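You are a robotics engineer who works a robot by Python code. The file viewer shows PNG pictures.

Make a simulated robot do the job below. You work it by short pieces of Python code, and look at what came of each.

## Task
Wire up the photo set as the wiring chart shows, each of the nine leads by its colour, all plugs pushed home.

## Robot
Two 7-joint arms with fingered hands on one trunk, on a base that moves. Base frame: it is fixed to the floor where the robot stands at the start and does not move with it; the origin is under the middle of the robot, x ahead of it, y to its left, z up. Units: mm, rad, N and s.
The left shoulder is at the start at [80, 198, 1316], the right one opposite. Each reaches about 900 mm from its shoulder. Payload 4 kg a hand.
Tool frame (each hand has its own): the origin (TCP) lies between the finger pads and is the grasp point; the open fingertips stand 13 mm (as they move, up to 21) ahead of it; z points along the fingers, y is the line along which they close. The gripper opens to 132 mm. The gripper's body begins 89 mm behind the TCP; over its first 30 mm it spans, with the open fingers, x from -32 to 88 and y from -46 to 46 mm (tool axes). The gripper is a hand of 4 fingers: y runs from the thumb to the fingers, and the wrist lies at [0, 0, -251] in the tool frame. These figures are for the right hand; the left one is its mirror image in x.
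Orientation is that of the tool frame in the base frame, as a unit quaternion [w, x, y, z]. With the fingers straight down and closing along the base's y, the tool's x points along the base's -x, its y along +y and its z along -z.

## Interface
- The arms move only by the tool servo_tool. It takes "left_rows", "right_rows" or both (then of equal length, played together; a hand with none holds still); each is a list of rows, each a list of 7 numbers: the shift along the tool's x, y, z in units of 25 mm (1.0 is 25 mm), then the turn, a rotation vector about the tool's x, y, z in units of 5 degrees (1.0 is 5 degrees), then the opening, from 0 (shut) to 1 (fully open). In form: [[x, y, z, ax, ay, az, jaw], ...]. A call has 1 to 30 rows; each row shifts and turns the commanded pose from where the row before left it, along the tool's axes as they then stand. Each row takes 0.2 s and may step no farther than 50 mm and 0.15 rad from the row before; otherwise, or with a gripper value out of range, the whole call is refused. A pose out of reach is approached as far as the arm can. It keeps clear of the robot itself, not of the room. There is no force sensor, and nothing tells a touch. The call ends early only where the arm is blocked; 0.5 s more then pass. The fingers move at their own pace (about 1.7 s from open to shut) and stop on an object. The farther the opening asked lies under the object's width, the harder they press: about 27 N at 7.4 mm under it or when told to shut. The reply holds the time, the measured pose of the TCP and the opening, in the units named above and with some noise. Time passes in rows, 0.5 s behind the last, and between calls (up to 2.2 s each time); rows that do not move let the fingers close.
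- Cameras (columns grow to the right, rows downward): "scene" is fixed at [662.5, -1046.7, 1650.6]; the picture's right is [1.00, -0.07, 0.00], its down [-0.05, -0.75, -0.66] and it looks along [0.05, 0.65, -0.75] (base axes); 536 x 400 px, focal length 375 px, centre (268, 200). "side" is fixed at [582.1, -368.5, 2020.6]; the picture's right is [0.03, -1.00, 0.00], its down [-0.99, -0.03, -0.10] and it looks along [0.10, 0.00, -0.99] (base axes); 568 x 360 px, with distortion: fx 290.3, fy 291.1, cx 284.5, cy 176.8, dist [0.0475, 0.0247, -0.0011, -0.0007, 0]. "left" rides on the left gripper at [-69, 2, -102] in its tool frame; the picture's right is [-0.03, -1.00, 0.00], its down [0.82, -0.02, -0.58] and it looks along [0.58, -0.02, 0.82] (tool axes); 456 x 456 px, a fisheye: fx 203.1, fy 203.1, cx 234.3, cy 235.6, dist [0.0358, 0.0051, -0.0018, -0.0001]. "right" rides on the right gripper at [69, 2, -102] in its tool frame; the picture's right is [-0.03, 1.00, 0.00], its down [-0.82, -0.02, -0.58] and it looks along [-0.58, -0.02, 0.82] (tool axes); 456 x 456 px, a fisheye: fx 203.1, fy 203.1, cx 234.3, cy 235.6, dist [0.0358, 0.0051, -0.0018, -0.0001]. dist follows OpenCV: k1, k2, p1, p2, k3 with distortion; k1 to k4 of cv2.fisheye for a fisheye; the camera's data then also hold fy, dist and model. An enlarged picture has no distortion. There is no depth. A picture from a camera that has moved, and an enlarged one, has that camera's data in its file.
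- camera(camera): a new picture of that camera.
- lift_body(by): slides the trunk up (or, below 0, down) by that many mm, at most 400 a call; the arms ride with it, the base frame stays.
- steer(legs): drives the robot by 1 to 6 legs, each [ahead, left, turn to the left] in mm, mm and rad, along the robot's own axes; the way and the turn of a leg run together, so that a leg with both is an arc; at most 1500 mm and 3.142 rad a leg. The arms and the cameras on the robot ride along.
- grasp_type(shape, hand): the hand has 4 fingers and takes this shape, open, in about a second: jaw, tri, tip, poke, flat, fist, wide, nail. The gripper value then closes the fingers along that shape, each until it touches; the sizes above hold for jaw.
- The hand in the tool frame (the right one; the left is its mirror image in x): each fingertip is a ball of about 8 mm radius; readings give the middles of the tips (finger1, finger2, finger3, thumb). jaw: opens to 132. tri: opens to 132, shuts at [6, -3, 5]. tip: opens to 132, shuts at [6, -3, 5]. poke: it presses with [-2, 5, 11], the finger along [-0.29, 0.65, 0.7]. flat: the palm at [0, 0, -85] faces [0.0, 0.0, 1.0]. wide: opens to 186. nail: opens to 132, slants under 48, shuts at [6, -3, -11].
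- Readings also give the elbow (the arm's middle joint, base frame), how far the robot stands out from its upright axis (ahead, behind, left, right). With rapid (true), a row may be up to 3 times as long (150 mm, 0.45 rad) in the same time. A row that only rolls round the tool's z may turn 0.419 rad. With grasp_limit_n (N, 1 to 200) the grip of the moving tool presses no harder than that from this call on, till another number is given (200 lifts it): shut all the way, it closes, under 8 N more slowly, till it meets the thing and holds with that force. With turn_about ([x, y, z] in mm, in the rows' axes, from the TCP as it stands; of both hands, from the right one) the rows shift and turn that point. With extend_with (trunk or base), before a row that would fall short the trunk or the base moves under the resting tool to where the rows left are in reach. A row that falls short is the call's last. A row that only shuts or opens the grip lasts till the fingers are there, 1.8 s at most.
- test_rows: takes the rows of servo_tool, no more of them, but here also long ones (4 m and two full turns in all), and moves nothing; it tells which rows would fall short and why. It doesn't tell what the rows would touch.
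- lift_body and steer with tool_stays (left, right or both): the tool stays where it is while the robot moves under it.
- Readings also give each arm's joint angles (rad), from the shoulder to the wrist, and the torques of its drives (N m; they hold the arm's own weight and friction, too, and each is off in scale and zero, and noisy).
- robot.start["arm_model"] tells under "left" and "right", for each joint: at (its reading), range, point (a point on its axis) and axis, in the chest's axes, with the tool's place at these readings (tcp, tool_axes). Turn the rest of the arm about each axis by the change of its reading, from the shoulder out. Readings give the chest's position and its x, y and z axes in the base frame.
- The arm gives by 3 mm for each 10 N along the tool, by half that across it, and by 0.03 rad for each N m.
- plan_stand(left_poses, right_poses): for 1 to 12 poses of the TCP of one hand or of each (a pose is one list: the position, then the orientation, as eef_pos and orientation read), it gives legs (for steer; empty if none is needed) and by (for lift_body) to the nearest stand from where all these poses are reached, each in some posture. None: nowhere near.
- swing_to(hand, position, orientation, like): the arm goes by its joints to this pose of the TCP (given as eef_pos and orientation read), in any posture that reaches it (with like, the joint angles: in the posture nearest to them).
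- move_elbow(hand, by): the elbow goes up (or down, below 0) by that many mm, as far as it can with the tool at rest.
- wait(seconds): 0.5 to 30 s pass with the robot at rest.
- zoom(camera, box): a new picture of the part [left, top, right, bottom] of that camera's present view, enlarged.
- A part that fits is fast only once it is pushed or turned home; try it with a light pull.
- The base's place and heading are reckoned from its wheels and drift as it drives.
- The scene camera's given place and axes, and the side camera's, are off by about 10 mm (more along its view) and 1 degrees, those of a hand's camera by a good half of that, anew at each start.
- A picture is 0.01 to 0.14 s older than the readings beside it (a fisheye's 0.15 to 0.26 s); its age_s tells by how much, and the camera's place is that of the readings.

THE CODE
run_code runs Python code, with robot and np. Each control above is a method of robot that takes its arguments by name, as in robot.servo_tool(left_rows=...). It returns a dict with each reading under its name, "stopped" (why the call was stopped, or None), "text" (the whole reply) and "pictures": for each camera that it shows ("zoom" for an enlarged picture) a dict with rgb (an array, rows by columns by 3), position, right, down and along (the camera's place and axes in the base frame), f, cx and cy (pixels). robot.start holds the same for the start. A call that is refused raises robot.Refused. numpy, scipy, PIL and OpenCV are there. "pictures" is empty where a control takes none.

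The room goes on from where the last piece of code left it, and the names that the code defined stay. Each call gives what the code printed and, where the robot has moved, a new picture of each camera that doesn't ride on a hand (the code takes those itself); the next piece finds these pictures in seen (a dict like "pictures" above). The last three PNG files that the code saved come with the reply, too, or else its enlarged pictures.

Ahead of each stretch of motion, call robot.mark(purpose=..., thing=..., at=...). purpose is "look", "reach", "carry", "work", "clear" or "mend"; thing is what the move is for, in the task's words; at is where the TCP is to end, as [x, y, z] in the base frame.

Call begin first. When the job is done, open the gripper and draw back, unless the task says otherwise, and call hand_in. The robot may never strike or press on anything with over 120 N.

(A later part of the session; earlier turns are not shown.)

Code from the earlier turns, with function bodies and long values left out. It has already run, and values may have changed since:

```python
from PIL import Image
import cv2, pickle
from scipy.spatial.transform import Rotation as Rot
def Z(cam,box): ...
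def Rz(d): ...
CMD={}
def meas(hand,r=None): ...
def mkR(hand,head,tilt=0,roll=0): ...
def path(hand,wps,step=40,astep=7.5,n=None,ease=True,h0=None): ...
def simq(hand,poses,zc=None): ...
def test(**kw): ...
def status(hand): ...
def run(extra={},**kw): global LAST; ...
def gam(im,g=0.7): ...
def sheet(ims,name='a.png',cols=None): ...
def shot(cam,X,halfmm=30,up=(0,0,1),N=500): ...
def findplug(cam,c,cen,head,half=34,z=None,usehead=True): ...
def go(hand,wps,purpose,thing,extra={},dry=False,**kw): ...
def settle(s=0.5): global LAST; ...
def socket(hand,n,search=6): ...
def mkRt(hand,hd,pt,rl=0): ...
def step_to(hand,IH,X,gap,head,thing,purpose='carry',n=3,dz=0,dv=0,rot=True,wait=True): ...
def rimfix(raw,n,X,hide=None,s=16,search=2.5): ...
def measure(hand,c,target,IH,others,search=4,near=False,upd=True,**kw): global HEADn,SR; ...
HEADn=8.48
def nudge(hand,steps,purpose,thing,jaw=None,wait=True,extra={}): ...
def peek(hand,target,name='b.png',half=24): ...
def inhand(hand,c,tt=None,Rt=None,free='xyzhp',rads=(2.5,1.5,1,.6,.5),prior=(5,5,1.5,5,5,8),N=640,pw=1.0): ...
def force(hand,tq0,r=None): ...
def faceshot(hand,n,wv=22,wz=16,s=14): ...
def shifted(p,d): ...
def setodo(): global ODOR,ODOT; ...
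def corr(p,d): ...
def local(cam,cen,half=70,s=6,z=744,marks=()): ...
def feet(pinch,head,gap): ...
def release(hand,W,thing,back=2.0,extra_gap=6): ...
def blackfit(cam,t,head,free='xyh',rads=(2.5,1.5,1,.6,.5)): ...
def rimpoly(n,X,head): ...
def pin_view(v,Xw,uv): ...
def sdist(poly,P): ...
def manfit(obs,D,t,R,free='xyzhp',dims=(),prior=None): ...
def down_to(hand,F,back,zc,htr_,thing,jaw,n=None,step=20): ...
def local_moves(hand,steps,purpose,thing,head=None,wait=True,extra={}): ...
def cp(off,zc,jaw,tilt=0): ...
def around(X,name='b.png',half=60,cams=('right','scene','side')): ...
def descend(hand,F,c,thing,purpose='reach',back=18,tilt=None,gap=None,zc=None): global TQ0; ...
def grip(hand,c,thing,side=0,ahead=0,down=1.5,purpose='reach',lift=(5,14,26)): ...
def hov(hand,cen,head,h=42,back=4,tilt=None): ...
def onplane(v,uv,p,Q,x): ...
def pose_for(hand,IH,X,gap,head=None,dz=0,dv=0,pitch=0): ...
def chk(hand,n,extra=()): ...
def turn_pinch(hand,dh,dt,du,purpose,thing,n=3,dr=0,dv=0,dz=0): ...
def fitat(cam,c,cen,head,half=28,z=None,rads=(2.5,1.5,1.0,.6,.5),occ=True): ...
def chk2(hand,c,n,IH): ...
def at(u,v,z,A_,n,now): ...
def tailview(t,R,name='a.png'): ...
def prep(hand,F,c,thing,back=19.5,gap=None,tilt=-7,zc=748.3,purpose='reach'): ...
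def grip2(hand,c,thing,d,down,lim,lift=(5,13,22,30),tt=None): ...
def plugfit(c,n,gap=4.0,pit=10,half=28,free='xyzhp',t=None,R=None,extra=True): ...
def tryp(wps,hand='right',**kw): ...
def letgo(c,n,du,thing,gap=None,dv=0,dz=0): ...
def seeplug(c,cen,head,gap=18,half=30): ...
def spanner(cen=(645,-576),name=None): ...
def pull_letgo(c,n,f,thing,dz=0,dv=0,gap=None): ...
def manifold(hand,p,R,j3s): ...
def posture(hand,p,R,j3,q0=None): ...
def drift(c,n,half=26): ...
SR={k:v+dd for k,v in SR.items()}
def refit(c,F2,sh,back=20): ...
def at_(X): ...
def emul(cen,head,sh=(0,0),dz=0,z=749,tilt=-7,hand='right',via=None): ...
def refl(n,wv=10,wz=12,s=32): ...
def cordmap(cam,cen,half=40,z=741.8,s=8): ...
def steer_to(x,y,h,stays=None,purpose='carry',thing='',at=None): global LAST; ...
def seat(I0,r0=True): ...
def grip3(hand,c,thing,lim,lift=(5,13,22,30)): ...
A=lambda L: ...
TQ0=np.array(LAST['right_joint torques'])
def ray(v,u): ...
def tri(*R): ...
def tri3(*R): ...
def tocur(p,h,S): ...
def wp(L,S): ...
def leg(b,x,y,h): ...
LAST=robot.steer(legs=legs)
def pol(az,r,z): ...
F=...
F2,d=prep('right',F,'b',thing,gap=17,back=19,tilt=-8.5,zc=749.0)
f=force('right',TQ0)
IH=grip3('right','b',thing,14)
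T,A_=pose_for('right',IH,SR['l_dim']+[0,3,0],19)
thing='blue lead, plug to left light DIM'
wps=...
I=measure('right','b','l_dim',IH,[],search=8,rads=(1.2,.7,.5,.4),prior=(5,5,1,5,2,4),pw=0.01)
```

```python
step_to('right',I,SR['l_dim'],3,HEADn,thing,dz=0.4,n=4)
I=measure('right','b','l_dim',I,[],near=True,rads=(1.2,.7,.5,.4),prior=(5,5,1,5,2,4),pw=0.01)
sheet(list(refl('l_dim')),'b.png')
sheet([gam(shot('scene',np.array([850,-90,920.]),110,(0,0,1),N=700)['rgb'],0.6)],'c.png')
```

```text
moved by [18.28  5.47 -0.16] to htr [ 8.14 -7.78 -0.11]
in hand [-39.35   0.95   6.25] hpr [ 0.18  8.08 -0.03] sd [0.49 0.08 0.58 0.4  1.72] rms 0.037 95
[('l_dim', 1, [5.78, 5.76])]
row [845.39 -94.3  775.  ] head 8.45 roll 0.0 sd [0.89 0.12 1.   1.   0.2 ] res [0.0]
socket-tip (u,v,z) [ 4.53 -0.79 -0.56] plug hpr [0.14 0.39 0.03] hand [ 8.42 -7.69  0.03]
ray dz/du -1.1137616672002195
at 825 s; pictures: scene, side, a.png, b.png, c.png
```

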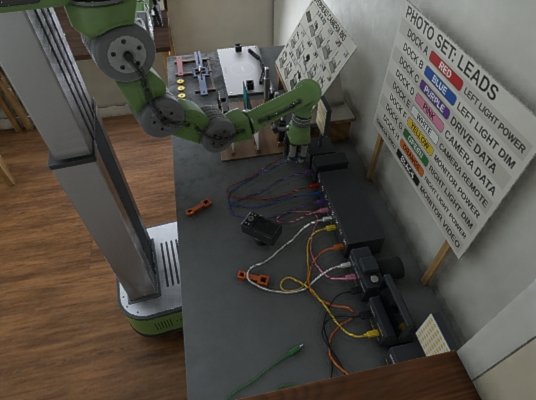

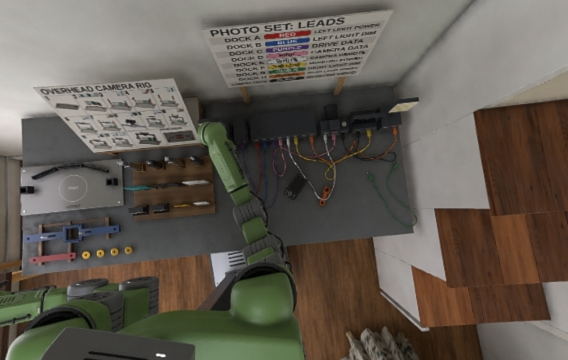

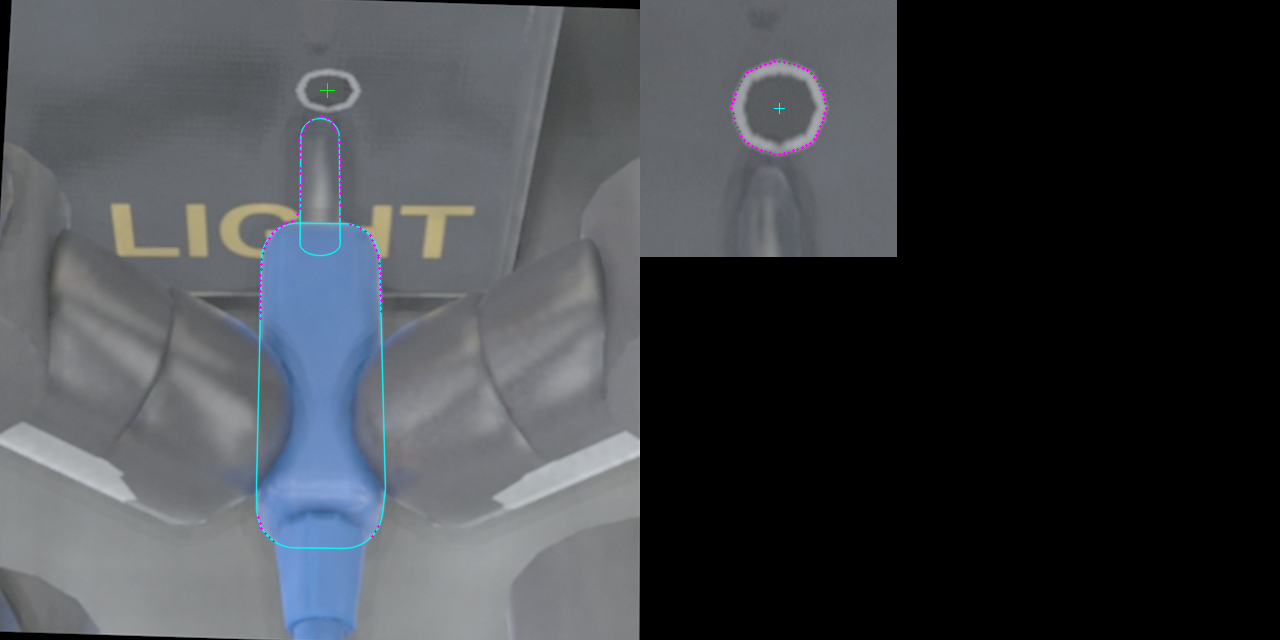

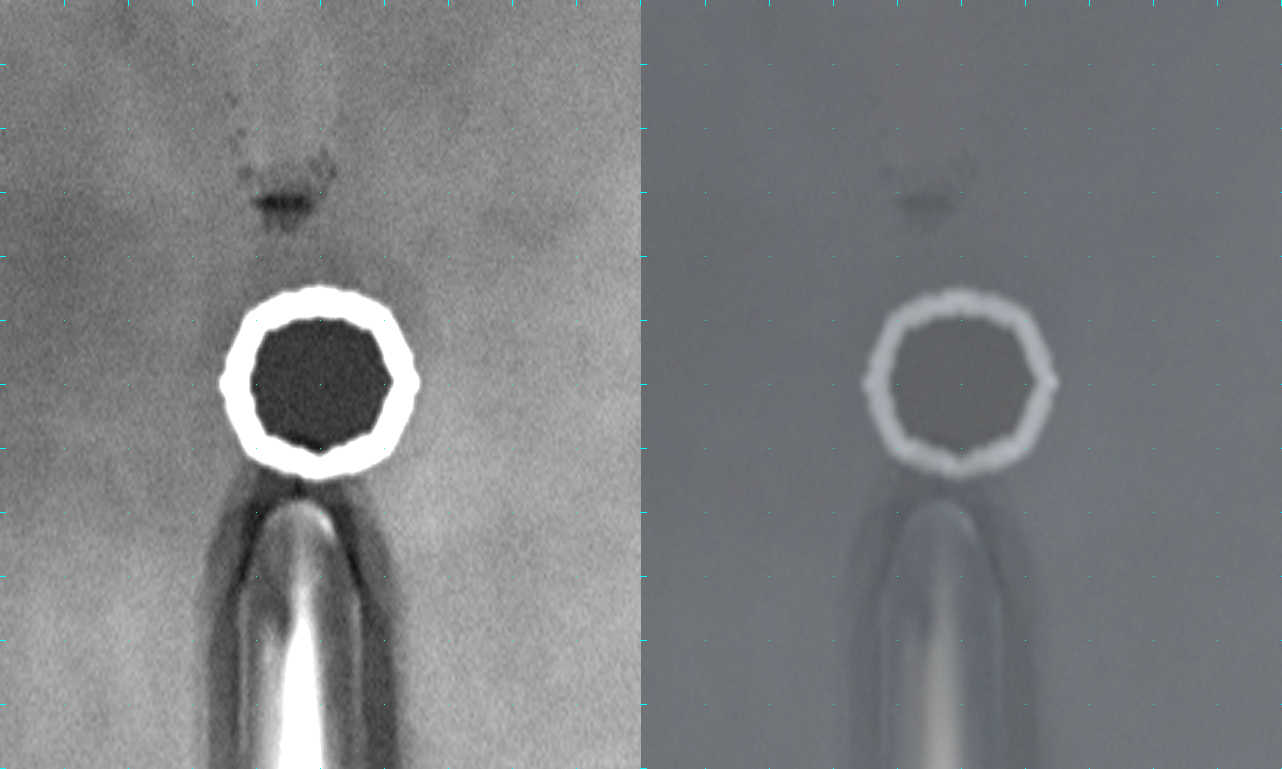

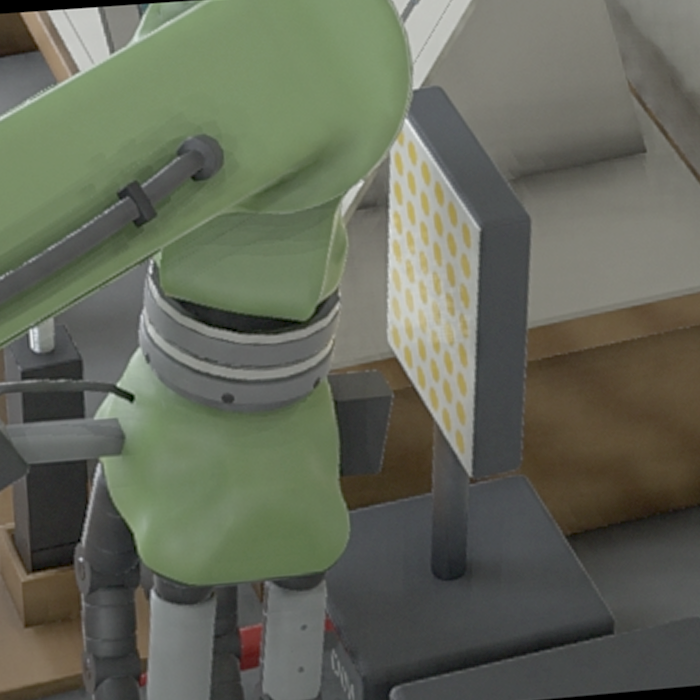

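```python
v=shot('scene',np.array([850,-90,920.]),110,(0,0,1),N=700); M=Rz(HEADn); p,Q=meas('right')
def hit(v,u,vv):
    d=ray(v,[u])[0]; o=v['position']; s=(vv-((o-SR['l_dim'])@M)[1])/(d@M)[1]; X=o+d*s; return (X-SR['l_dim'])@M+[0,0,775]
for vv in (-20,-10,0): print(vv,'box',hit(v,(389,400),vv),hit(v,(382,470),vv),'wrist',hit(v,(411,70),vv),hit(v,(346,260),vv))
for vv in (-40,-30,-20,-10): print(vv,'panel near edge',hit(v,(480,228),vv),hit(v,(472,475),vv))
for vv in (60,80,100): print(vv,'panel far edge',hit(v,(388,335),vv))
print('tcp',(p-SR['l_dim'])@M)
```

```text
-20 box [  9.83 -20.   916.  ] [  7.67 -20.   888.61] wrist [  15.88  -20.   1036.78] [ -4.31 -20.   973.13]
-10 box [ 13.53 -10.   907.67] [ 11.34 -10.   879.97] wrist [  19.65  -10.   1029.81] [ -0.77 -10.   965.44]
0 box [ 17.23  -0.   899.34] [ 15.02  -0.   871.33] wrist [  23.42   -0.   1022.84] [  2.77  -0.   957.76]
-40 panel near edge [ 30.79 -40.   989.99] [ 30.18 -40.   895.77]
-30 panel near edge [ 34.82 -30.   982.32] [ 34.2  -30.   887.02]
-20 panel near edge [ 38.84 -20.   974.65] [ 38.22 -20.   878.26]
-10 panel near edge [ 42.87 -10.   966.98] [ 42.24 -10.   869.51]
60 panel far edge [ 38.89  60.   877.07]
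80 panel far edge [ 46.28  80.   860.99]
100 panel far edge [ 53.67 100.   844.9 ]
tcp [-56.51  -1.41  12.  ]
at 825 s; pictures: 3566_zoom.png
```

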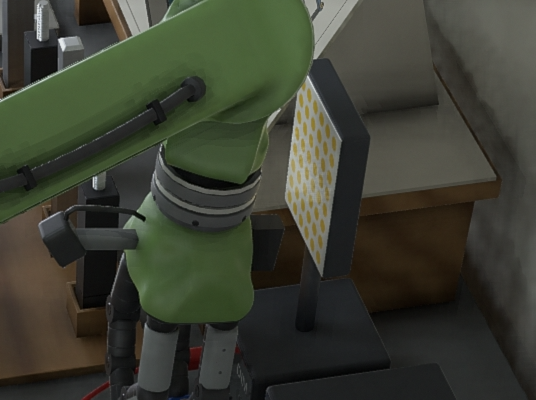

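```python
thing='blue lead, plug into left light DIM'
def feed(I,steps,thing,dpitch=0):
    p,R,j=CMD['right']; M=Rz(HEADn); tip=I['t']+I['R'][:,0]*I['D']['l']; tipc=tip+(p-I['now'][0]); P=[]
    for k,s in enumerate(steps):
        Rr=Rot.from_rotvec(-M[:,1]*np.radians(dpitch)*min(1,(k+1)/2)).as_matrix(); P.append((tipc+Rr@(p-tipc)+M@np.array(s,float),Rr@R,j))
    robot.mark(purpose='work',thing=thing,at=[float(x) for x in P[-1][0]]); run(right=P); settle(); status('right')
TQ0=np.array(LAST['right_joint torques'])
feed(I,[(1.6,-0.8,-0.3),(3.6,-0.85,-0.35),(6,-0.85,-0.35),(8.4,-0.85,-0.3)],thing,dpitch=1.0)
I2=chk2('right','b','l_dim',I)
```

```text
right t 826.4 pos [ 797.3 -103.2  785.6] htr [ 8.26 -6.68 -0.21] cmd-meas [ 1.78 -0.67 -0.14] gap 3.0 q [-0.251, 0.244, 0.4, 1.042, 2.37, 2.257, 1.131] chest [282.7, -159.4, 1311.4]
force [ 1.38 -0.95  0.19]
in hand [-39.5    1.41   6.58] hpr [ 1.38  8.88 -0.2 ] sd [0.73 0.08 0.76 0.39 3.04] rms 0.03 88
socket-body [10.05  0.28 -0.47] plug hpr [ 1.08  2.07 -0.36]
at 826 s; pictures: scene, side, a.png
```

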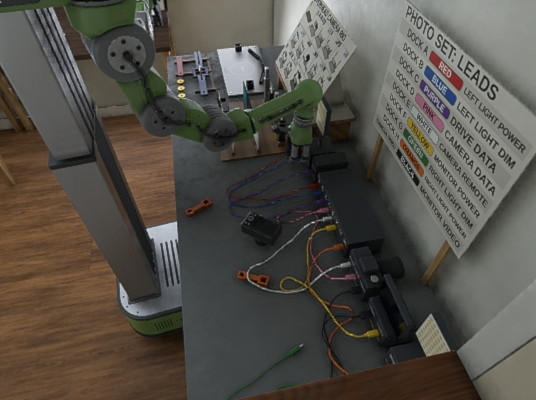

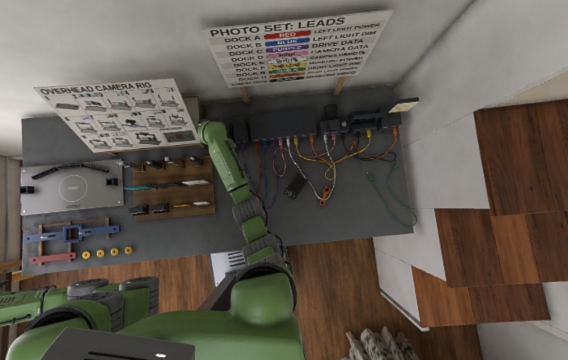

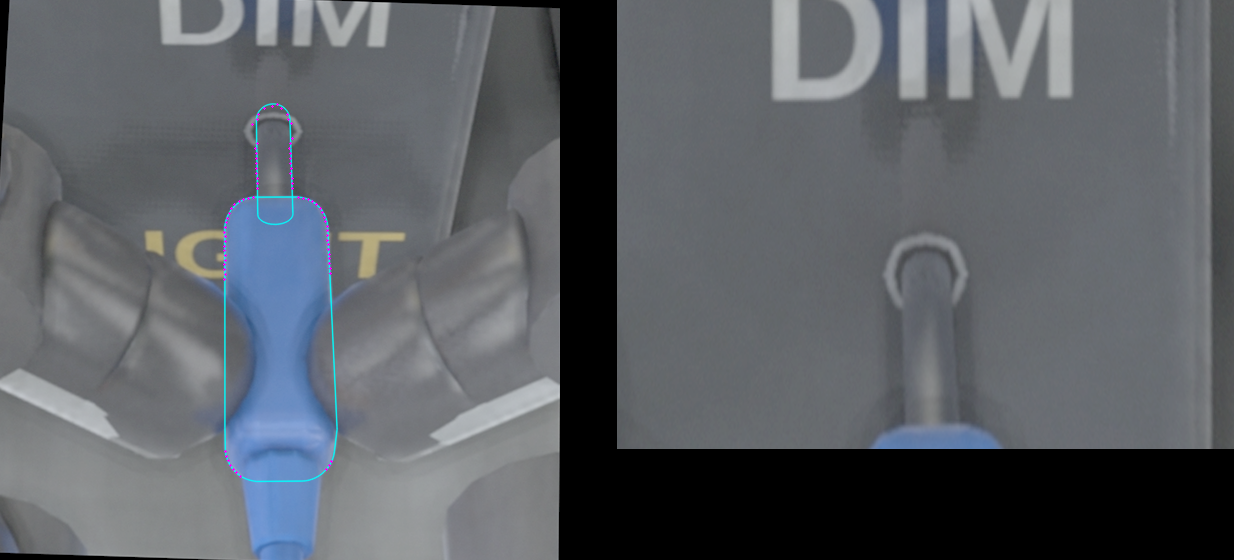

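```python
nudge('right',[(2.5,0.1,0),(5,0.2,0),(7.5,0.2,0.1),(10,0.2,0.3),(12.5,0.2,0.5),(15,0.2,0.7),(17,0.2,0.85),(18.3,0.2,0.95)],'work',thing,extra=dict(grasp_limit_n=19))
I2=chk2('right','b','l_dim',I2)
sheet([gam(shot('scene',np.array([850,-90,920.]),110,(0,0,1),N=700)['rgb'],0.6)],'c.png')
```

```text
right t 828.6 pos [ 810.5 -101.7  785.7] htr [ 8.14 -7.27 -0.29] cmd-meas [6.65 0.72 0.71] gap 3.3 q [-0.239, 0.321, 0.36, 0.977, 2.395, 2.222, 1.141] chest [280.0, -159.8, 1311.4]
torq [2.03, 20.68, 14.96, 6.77, -1.33, -2.7, 0.03] tips [[18.4, 5.3, 4.3], [-17.9, 11.2, 3.8], [-18.1, -8.0, 4.0], [17.6, -4.7, 2.6]]
force [15.82 -0.29 -3.04]
in hand [-37.98   1.46   6.45] hpr [ 0.93  8.25 -0.13] sd [0.72 0.08 0.74 0.33 3.02] rms 0.041 63
socket-body [ 0.06  0.08 -0.46] plug hpr [ 0.59  0.94 -0.27]
at 829 s; pictures: scene, side, a.png, c.png
```

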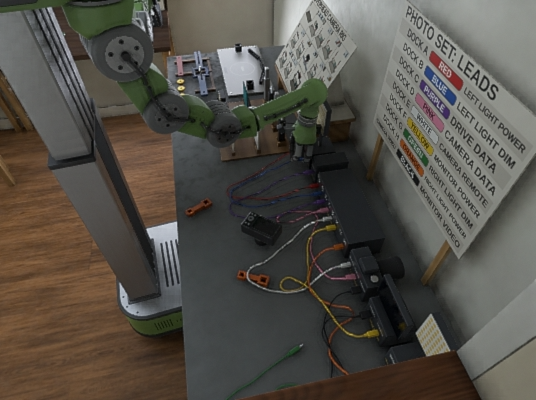

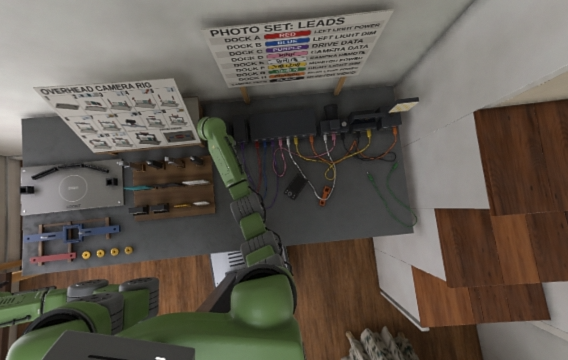

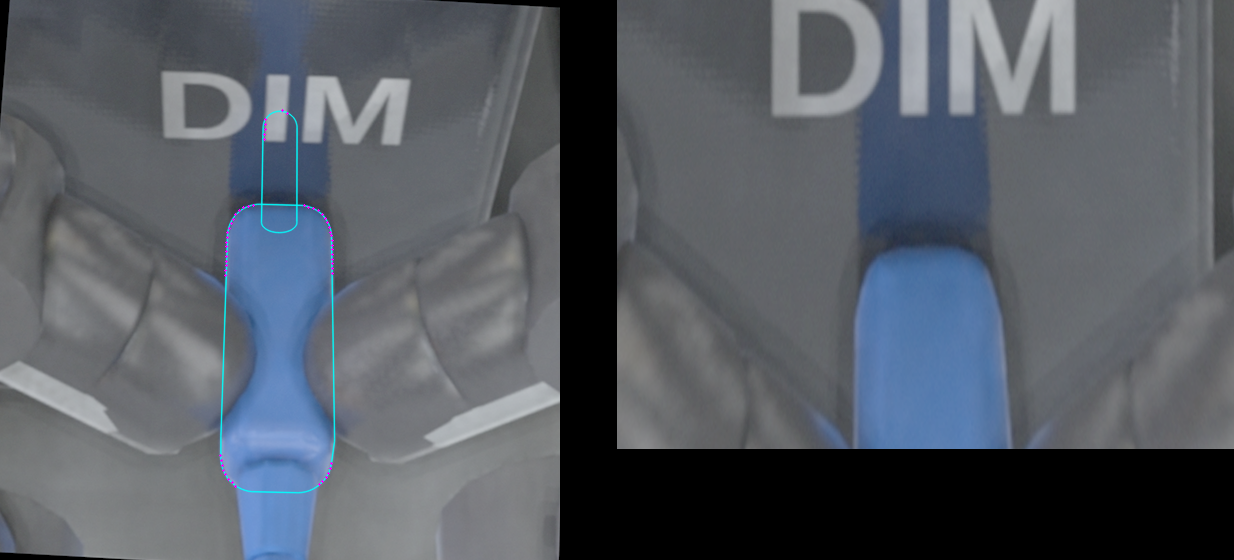

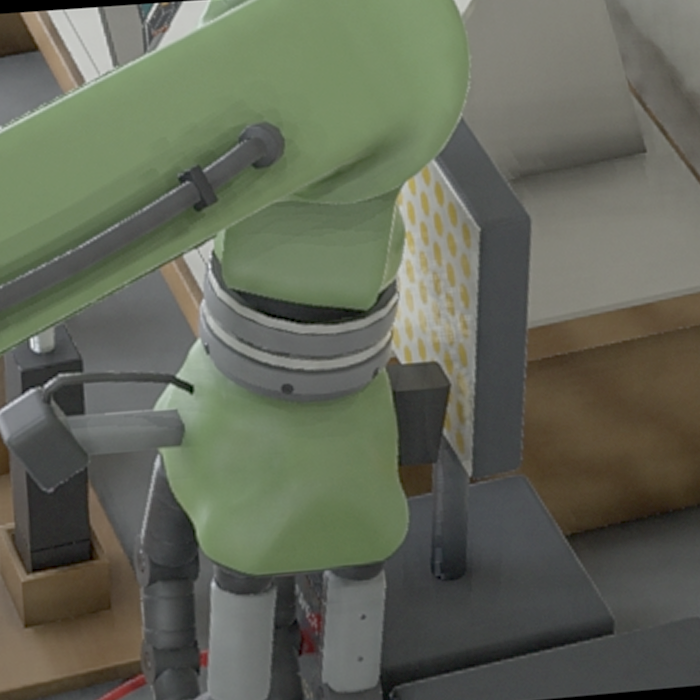

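```python
pull_letgo('b','l_dim',16,'blue lead, plug in left light DIM',dz=-0.6)
Fa=findplug('side','g',(737,-733),30); print(Fa['cen'],Fa['head'],Fa['inf']['rms'])
Fc=findplug('side','g',(792,-840),-34); print(Fc['cen'],Fc['head'],Fc['inf']['rms'])
print({k:SR[k] for k in ('G','r_dim','r_pow','H','F')})
```

```text
right t 830.0 pos [ 809.2 -101.3  787.8] htr [ 8.14 -6.57 -0.22] cmd-meas [-2.36 -1.21 -1.99] gap 3.3 q [-0.246, 0.286, 0.38, 1.012, 2.379, 2.238, 1.14] chest [283.6, -158.7, 1311.3]
torq [-1.22, 12.79, 10.24, 4.37, 0.5, 1.29, -0.04] tips [[18.4, 5.3, 4.3], [-17.9, 11.2, 3.8], [-18.1, -8.0, 4.0], [17.6, -4.7, 2.6]]
pull [-3.99 -0.23  3.33]
right t 831.9 pos [810.5 -99.8 786.8] htr [ 8.02 -6.69 -0.34] cmd-meas [-1.28 -2.36 -0.99] gap 14.1 q [-0.244, 0.295, 0.374, 1.004, 2.386, 2.231, 1.141] chest [283.6, -159.8, 1312.0]
torq [-0.57, 14.48, 11.27, 4.26, 0.07, 0.48, 0.01] tips [[17.9, 15.3, 5.3], [-17.8, 14.4, 4.2], [-18.5, -15.9, 4.7], [18.5, -15.1, 4.1]]
force [ 0.15 -0.29  1.14]
[ 736.44 -732.1   745.  ] 29.887996021168732 0.08288679502968782
[ 791.77 -839.02  745.  ] -32.53675687681735 0.07793280241640178
{'G': array([ 894.58, -425.41,  775.  ]), 'r_dim': array([ 946.67, -776.02,  775.  ]), 'r_pow': array([ 952.85, -817.61,  775.  ]), 'H': array([ 899.59, -459.14,  775.  ]), 'F': array([ 889.57, -391.68,  775.  ])}
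at 832 s; pictures: scene, side, a.png
```

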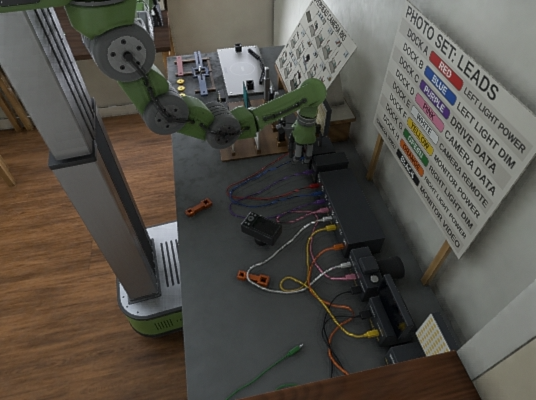

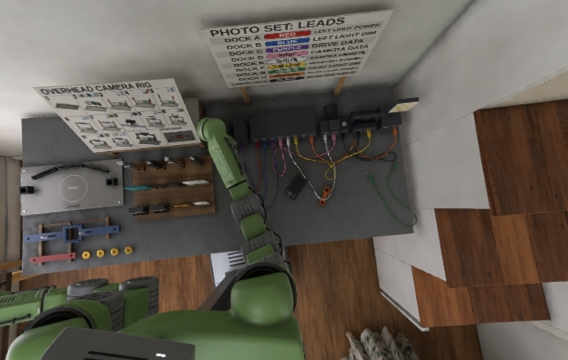

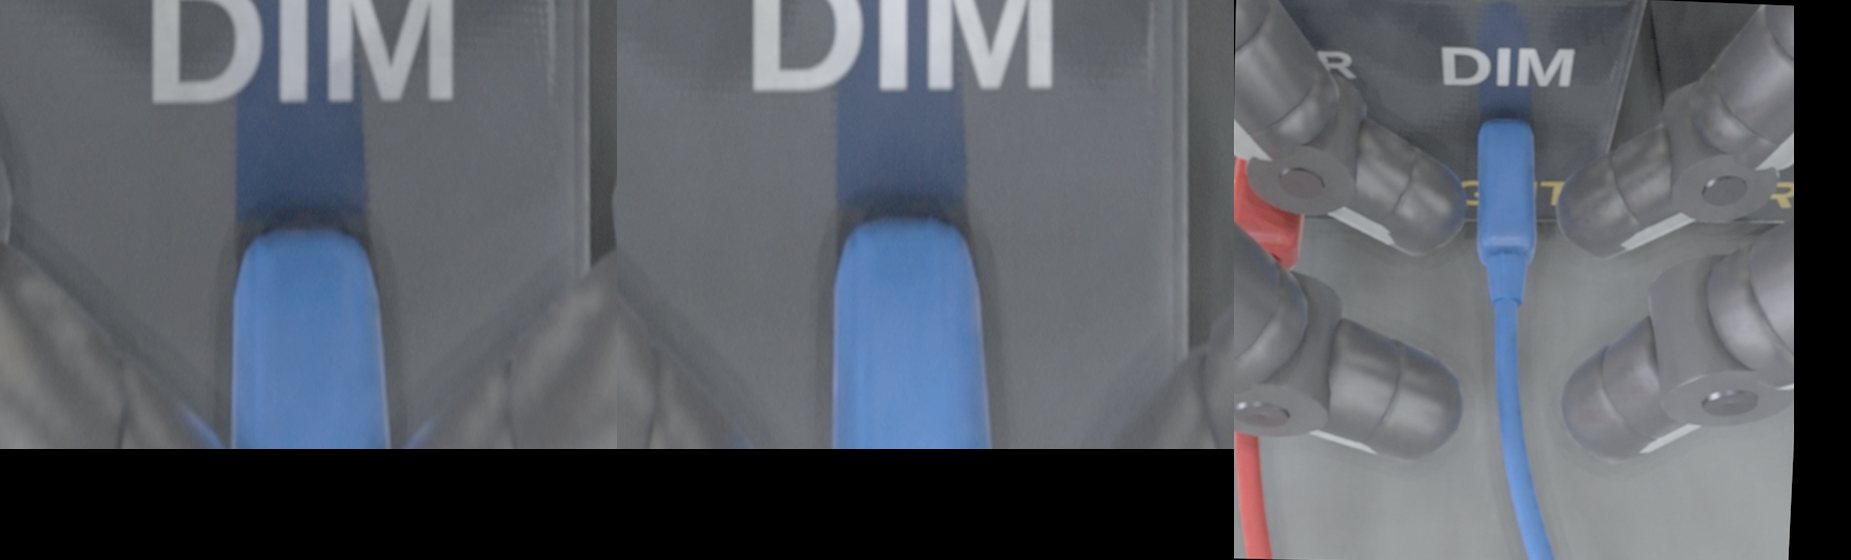

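```python
b0=np.array(LAST['robot x, y, heading']); j2=18/132
IHs=dict(IH); TG,AG=pose_for('right',IH,SR['G']+[0,-4,0],-13.6-8); TR,AR=pose_for('right',IH,SR['r_dim']+[0,-4,0],-13.6-8); print(TG,TR,AR)
Ta,Aa=hov('right',Fa['cen'],Fa['head'],h=0,tilt=-8); Tc,Ac=hov('right',Fc['cen'],Fc['head'],h=0,tilt=-8)
for S in [(310,-480,0),(335,-470,0),(350,-455,-3),(360,-470,-5)]:
    L=[(Ta+[0,0,60],Aa,j2),(Ta,Aa,j2),((770,-640,860),(25,-8,0),0),(TG+[-40,-10,30],AG,0),(TG,AG,0),((790,-600,860),(-10,-8,0),0),(Tc+[0,0,40],Ac,0),(Tc,Ac,0),(TR+[-40,0,20],AR,0),(TR,AR,0),((760,-600,850),(0,0,0),0),((660,-510,760),(0,0,0),0)]
    P=[(CMD['right'][0]+[-10,0,60],CMD['right'][1],j2)]+[(p_,mkR('right',*h_),j_) for p_,h_,j_ in wp(L,S)]
    t=test(right=P); print(S,t['text'].split('\n')[0][:330]); print('  left hand',np.array(S[:2])+Rz(S[2])[:2,:2]@[152,628], simq('right',P)[[2,5,8,10,12],7].round(1))
```

```text
[ 864.52 -434.56  786.83] [ 916.6  -785.18  786.83] [ 8.23 -7.51  0.  ]
(310, -480, 0) every row is in reach
  left hand [462. 148.] [0.1 0.  0.  0.1 0. ]
(335, -470, 0) every row is in reach
  left hand [487. 158.] [0.1 0.3 0.  0.  0. ]
(350, -455, -3) every row is in reach
  left hand [534.66 164.18] [0.  0.2 0.  0.3 0. ]
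(360, -470, -5) every row is in reach
  left hand [566.16 142.36] [0.  0.3 0.  0.2 0. ]
at 832 s; pictures: scene, side
```

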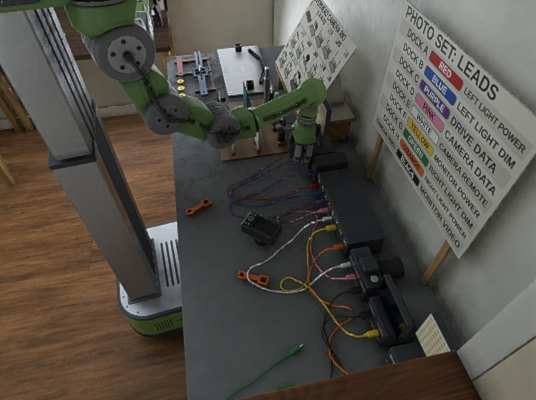

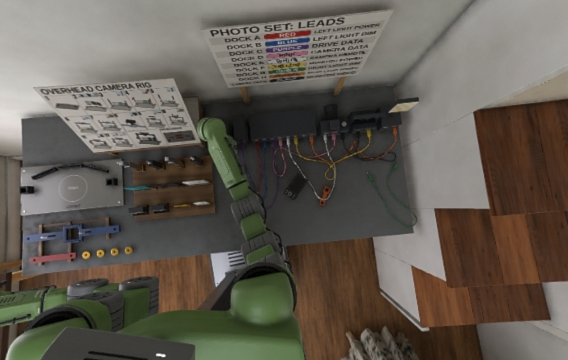

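```python
p,R,j=CMD['right']; M=Rz(HEADn)
robot.mark(purpose='clear',thing='blue lead, plug in left light DIM',at=[735.,-165.,935.])
P=[(p+M@[-2,0,14],R,j),(p+M@[-8,0,34],R,j)]; sv=CMD['right']; CMD['right']=list(P[-1])
P2=path('right',A([((765,-125,880),(18,-7,0),j2),((735,-165,935),(34,-8,0),j2)]),step=34,astep=7); CMD['right']=sv
print(test(right=P+P2)['text'][:100]); run(right=P+P2)
thing='green lead, first plug'
steer_to(320,-478,0.0,None,'reach',thing,at=[760,-590,935])
T,A_=hov('right',Fa['cen']+[0,2,0],Fa['head'],h=42,tilt=-8)
ok=go('right',A([((730,-700,860),(27,-8,0),j2),(T+[0,3,12],A_,j2),(T,A_,j2)]),'reach',thing,step=36); settle()
F=seeplug('g',Fa['cen'],Fa['head'],gap=18,half=38)
```

```text
every row is in reach
right fingertips at the last pose, as now bent (base frame): [[712.0, -162.0, 
[  -4.08 -317.31] -0.255 None
right t 836.9 pos [ 758.3 -584.3  934.6] htr [19.63 -7.9   0.09] cmd-meas [0. 0. 0.] gap 16.8 q [-0.227, -0.384, 1.477, 0.836, 1.813, 2.88, 0.145] chest [318.3, -469.8, 1311.3]
[317.6, -470.9, 0.006] [463.5, 160.7, 959.0]
right t 839.1 pos [ 716.9 -740.9  799. ] htr [29.84 -7.87 -0.16] cmd-meas [ 1.22  0.27 -1.54] gap 16.8 q [0.168, -0.485, 1.072, 1.112, 2.234, 2.267, 0.056] chest [318.6, -469.3, 1312.8]
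[ 742.82 -727.97  745.  ] 30.641790762241015 0.06299969687557415
at 840 s; pictures: scene, side, a.png
```

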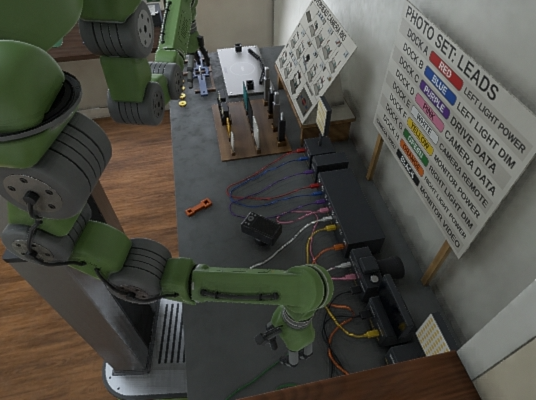

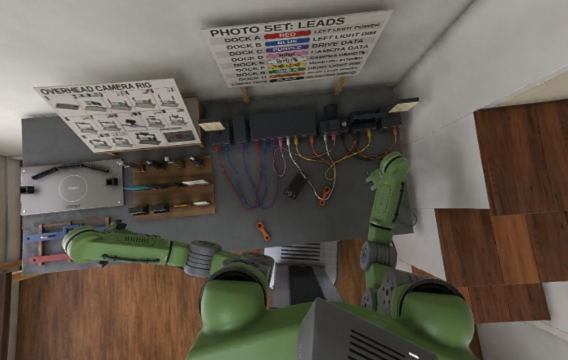

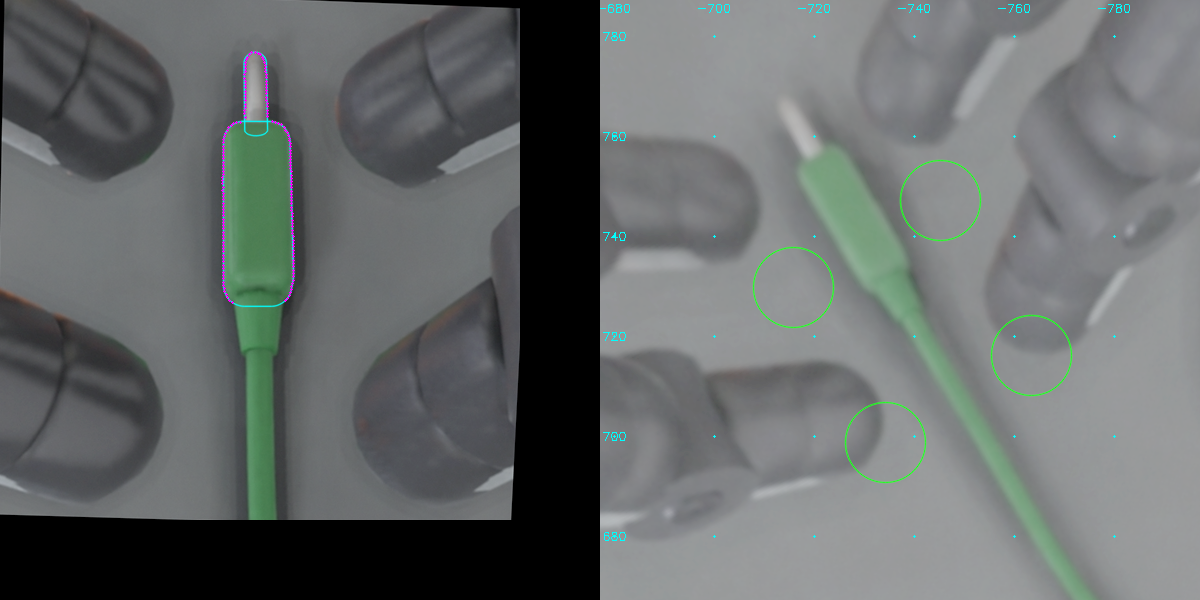

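```python
SRsave=dict(SR); SR['r_dim']=SR['r_dim']+[6,0,0]
try:
    s=socket('right','r_dim',9); print(s['X'],s['sc'],s['sz']); Image.fromarray(s['im']).save('b.png'); s_r=s
except Exception as e: print('fail',e)
SR['r_dim']=SRsave['r_dim']
F2,d=prep('right',F,'g',thing,gap=18,back=19,tilt=-8,zc=749.0)
```

```text
[ 952.54 -775.17  785.21] 0.23927336931228638 [7.8  2.84]
right t 840.9 pos [ 722.1 -740.9  756.9] htr [30.31 -7.9  -0.24] cmd-meas [ 1.49  0.87 -2.52] gap 17.2 q [0.164, -0.394, 0.922, 1.075, 2.327, 2.114, 0.154] chest [318.1, -469.0, 1313.4]
force [ 1.83  0.36 -5.1 ]
to go (ahead,left,up) [ 1.55  0.12 -5.16] head 0.40250916657549496 [[17.7, 16.6, 5.8], [-17.2, 15.5, 5.0], [-17.9, -16.0, 6.0], [18.6, -17.1, 5.2]]
at 841 s; pictures: scene, side, b.png, a.png
```

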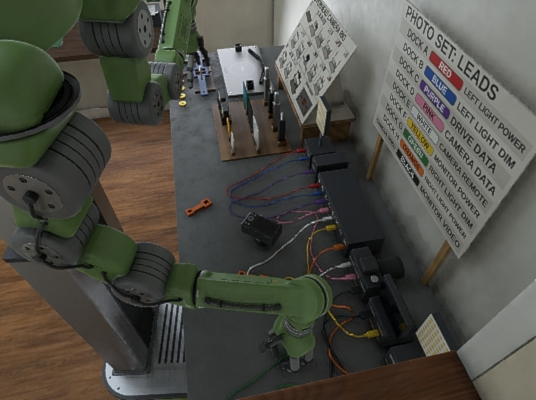

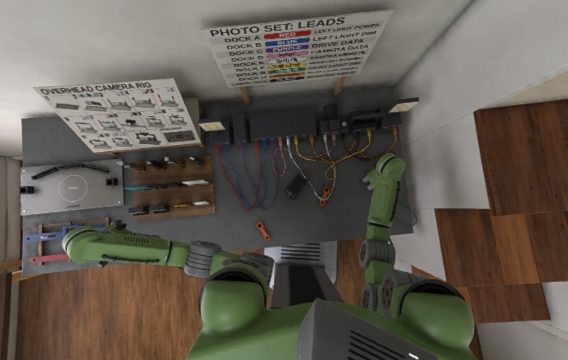

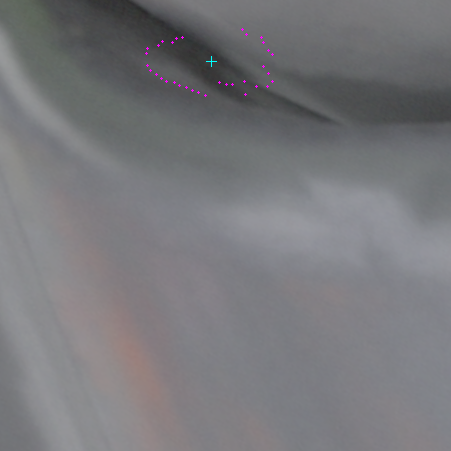

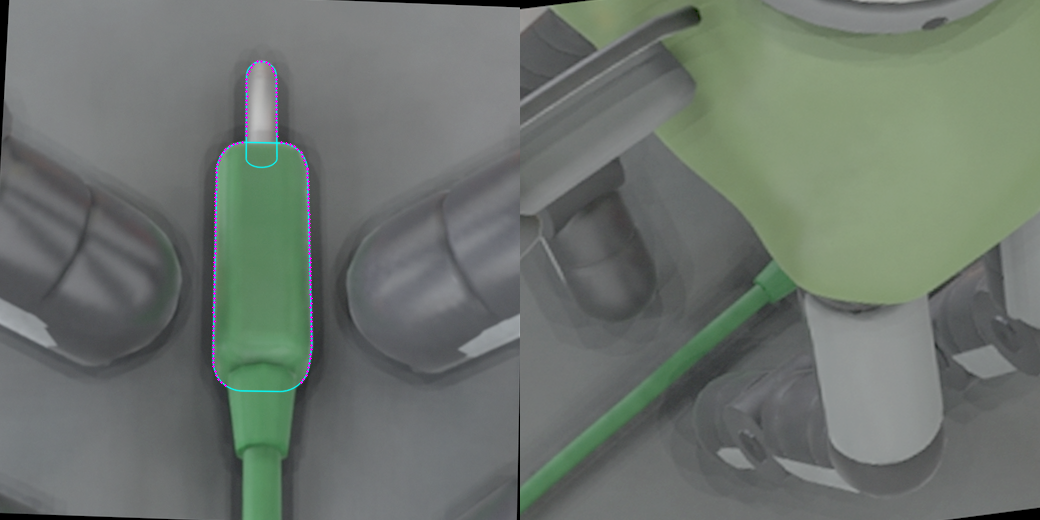

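```python
local_moves('right',[(d[0]*0.6,d[1],-2.0)],'reach',thing); f=force('right',TQ0); print('force',f)
if f[2]>-9:
    local_moves('right',[(0,0,-min(2.0,(11+f[2])/3.0))],'reach',thing); print('force',force('right',TQ0))
IH=grip3('right','g',thing,14)
T,A_=pose_for('right',IH,SR['G']+[1.5,0,0],20); print(T,A_)
```

```text
right t 842.3 pos [ 724.8 -739.1  756.4] htr [30.2  -7.69 -0.3 ] cmd-meas [-0.48 -0.36 -4.02] gap 16.5 q [0.162, -0.393, 0.92, 1.079, 2.332, 2.108, 0.159] chest [317.5, -468.7, 1314.4]
force [ 3.    0.89 -8.45]
right t 843.1 pos [ 724.8 -738.9  756.2] htr [30.2  -7.69 -0.3 ] cmd-meas [-0.48 -0.56 -4.67] gap 17.0 q [0.162, -0.393, 0.918, 1.079, 2.332, 2.108, 0.159] chest [317.6, -468.7, 1314.4]
force [  3.33   0.39 -10.36]
right t 844.3 pos [ 724.  -739.7  755.6] htr [30.3  -7.49 -0.47] cmd-meas [ 0.32  0.24 -4.07] gap 2.5 q [0.164, -0.391, 0.916, 1.079, 2.335, 2.103, 0.161] chest [318.7, -469.6, 1313.1]
force [ 1.32 -0.18 -7.76] [[17.5, 5.3, 3.6], [-18.3, 9.9, 4.6], [-17.9, -11.1, 3.6], [17.8, -5.9, 4.1]]
right t 846.2 pos [ 724.6 -740.2  779.8] htr [30.33 -7.96  0.02] cmd-meas [-0.28  0.74  1.73] gap 2.3 q [0.161, -0.428, 0.995, 1.093, 2.272, 2.204, 0.098] chest [319.2, -469.9, 1313.2]
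[[17.5, 5.3, 3.6], [-18.3, 9.9, 4.6], [-17.9, -11.1, 3.6], [17.8, -5.9, 4.1]]
in hand [-37.34  -0.37   7.4 ] hpr [ 0.09  6.52 -0.01] sd [0.47 0.05 0.59 0.19 1.13] rms 0.057 87
axis at pinch (tool) [-18.46  -0.39   9.56]
[ 826.93 -435.25  786.59] [ 8.36 -6.52  0.  ]
at 846 s; pictures: scene, side, a.png
```

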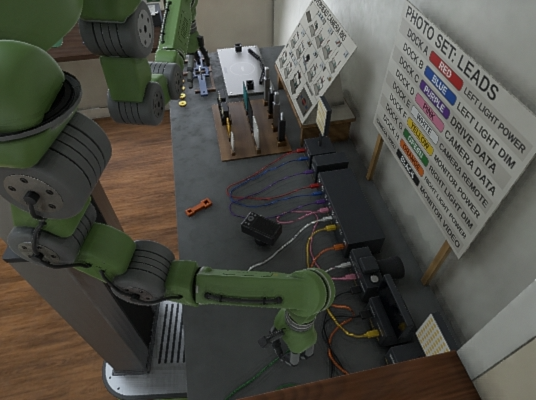

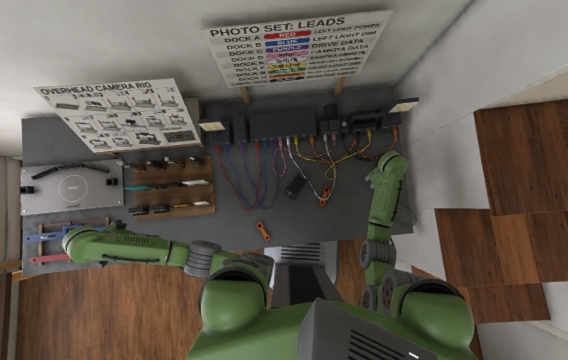

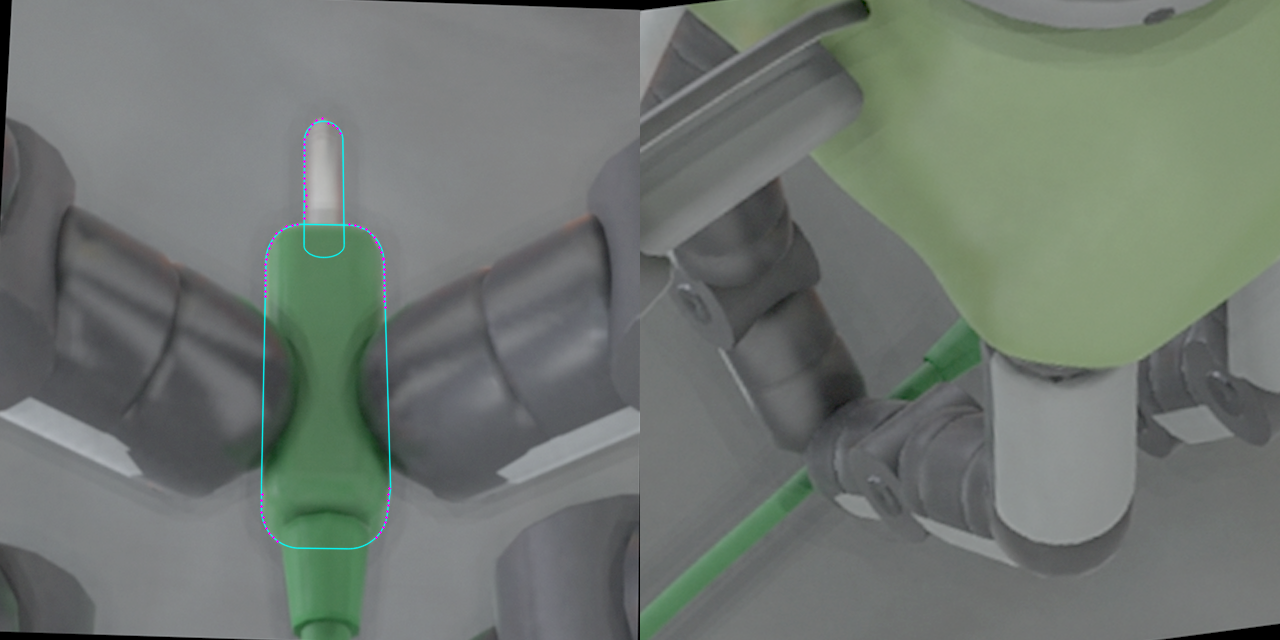

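```python
thing='green lead, plug to dock G'
wps=A([((752,-680,828),(38,-7,0),0),((795,-565,848),(32,-7,0),0),((818,-468,826),(14,-6.6,0),0),(T+[-4,-3,13],A_,0),(T,A_,0)])
ok=go('right',wps,'carry',thing,step=28); settle(); print(LAST['right_fingertips'])
I=measure('right','g','G',IH,[],search=8,rads=(1.2,.7,.5,.4),prior=(5,5,1,5,2,4),pw=0.01)
sheet([gam(cv2.resize(Z('scene',[200,190,400,400])['rgb'],(1000,1000)),0.6)],'b.png')
```

```text
right t 849.7 pos [ 827.7 -434.   787.3] htr [ 8.27 -6.55  0.01] cmd-meas [-0.77 -1.25 -0.71] gap 2.3 q [-0.469, 0.36, 0.464, 0.768, 2.464, 2.096, 1.192] chest [319.1, -469.1, 1312.8]
[[17.5, 5.3, 3.6], [-18.3, 9.9, 4.6], [-17.9, -11.1, 3.6], [17.8, -5.9, 4.1]]
in hand [-37.25  -0.35   7.04] hpr [ 0.3   7.12 -0.04] sd [0.46 0.08 0.54 0.29 1.67] rms 0.036 100
[('G', 0.9, [5.8, 5.75])]
row [ 896.2  -423.83  775.  ] head 8.45 roll 0.0 sd [1.05 0.13 1.   1.   0.2 ] res [0.0]
socket-tip (u,v,z) [22.01 -0.06 -0.94] plug hpr [ 0.03  0.69 -0.02] hand [ 8.18 -6.43 -0.01]
at 850 s; pictures: scene, side, a.png, b.png
```

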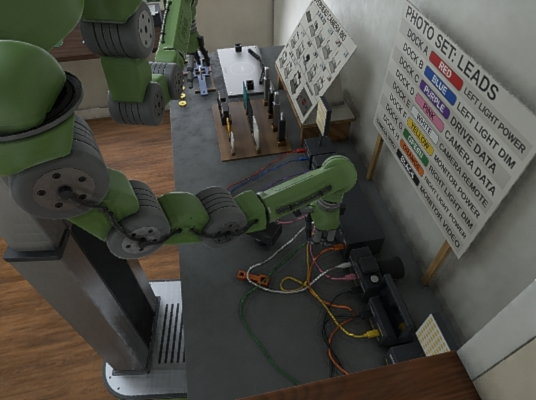

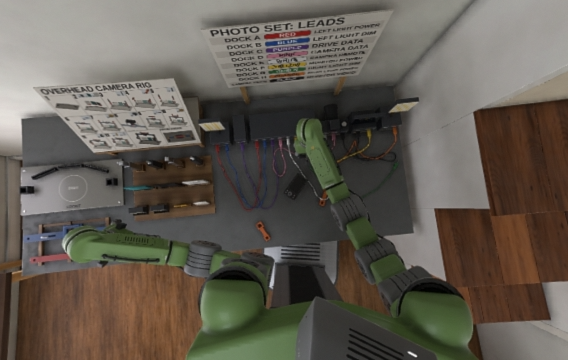

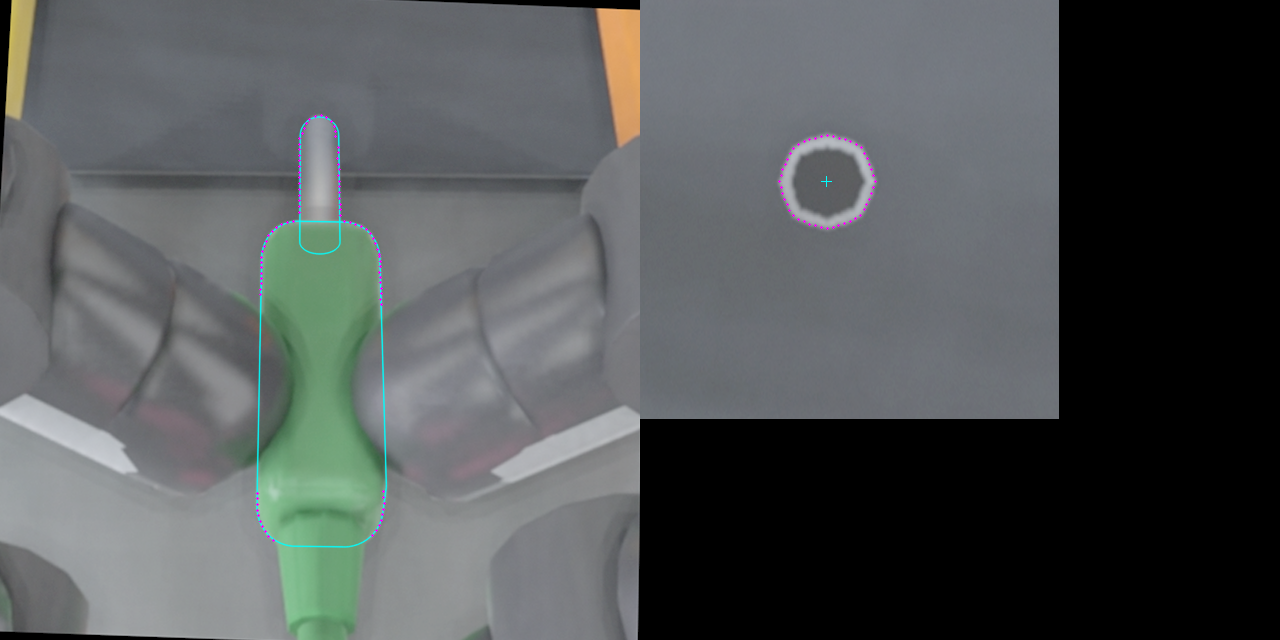

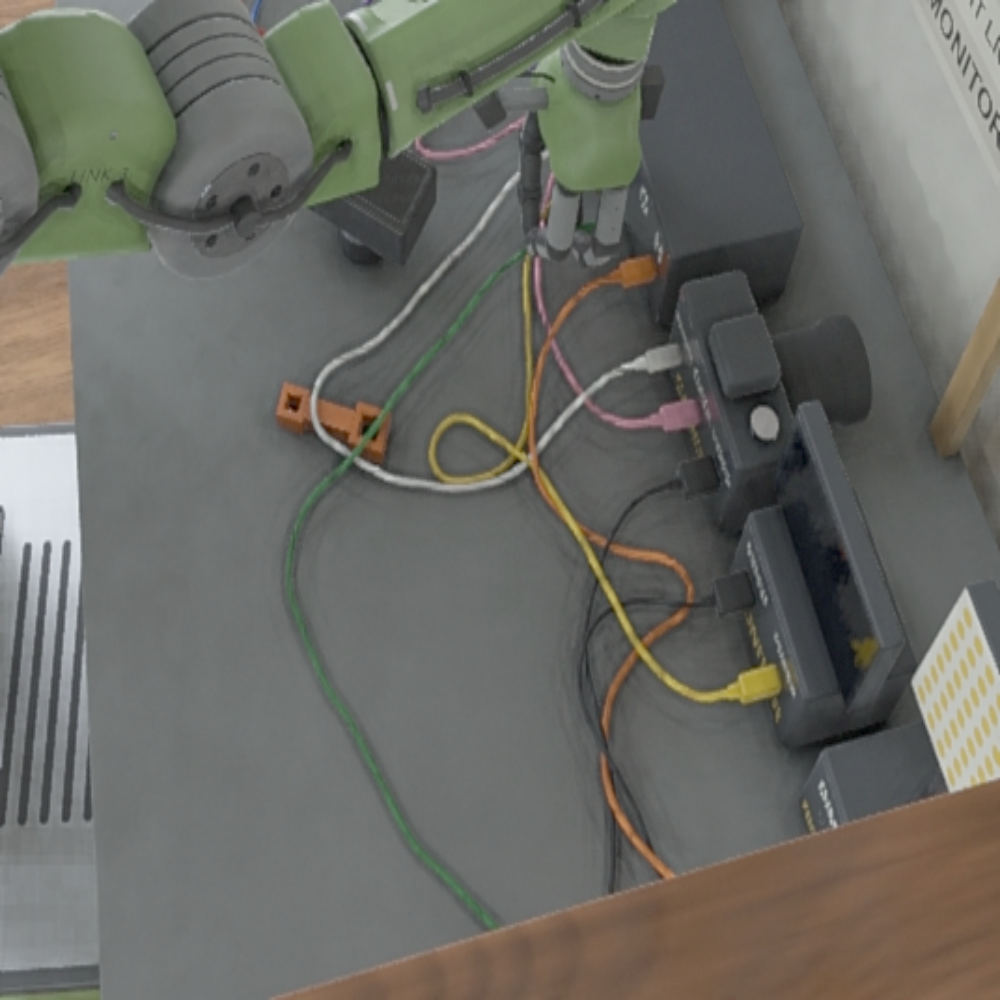

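```python
step_to('right',I,SR['G'],3,HEADn+0.2,thing,dz=0.2,n=4)
I=measure('right','g','G',I,[],near=True,rads=(1.2,.7,.5,.4),prior=(5,5,1,5,2,4),pw=0.01)
sheet(list(refl('G')),'b.png')
```

```text
moved by [18.97  2.59 -0.14] to htr [ 8.54 -7.21  0.02]
in hand [-37.09  -0.35   6.86] hpr [ 0.29  7.26 -0.04] sd [0.45 0.08 0.53 0.28 1.67] rms 0.03 95
[('G', 1, [5.77, 5.78])]
row [ 896.8  -424.02  775.  ] head 8.45 roll 0.0 sd [0.88 0.13 1.   1.   0.2 ] res [0.0]
socket-tip (u,v,z) [2.81 2.01 0.16] plug hpr [0.13 0.11 0.09] hand [ 8.31 -7.15  0.09]
ray dz/du -1.1348899137532331
at 852 s; pictures: scene, side, a.png, b.png
```

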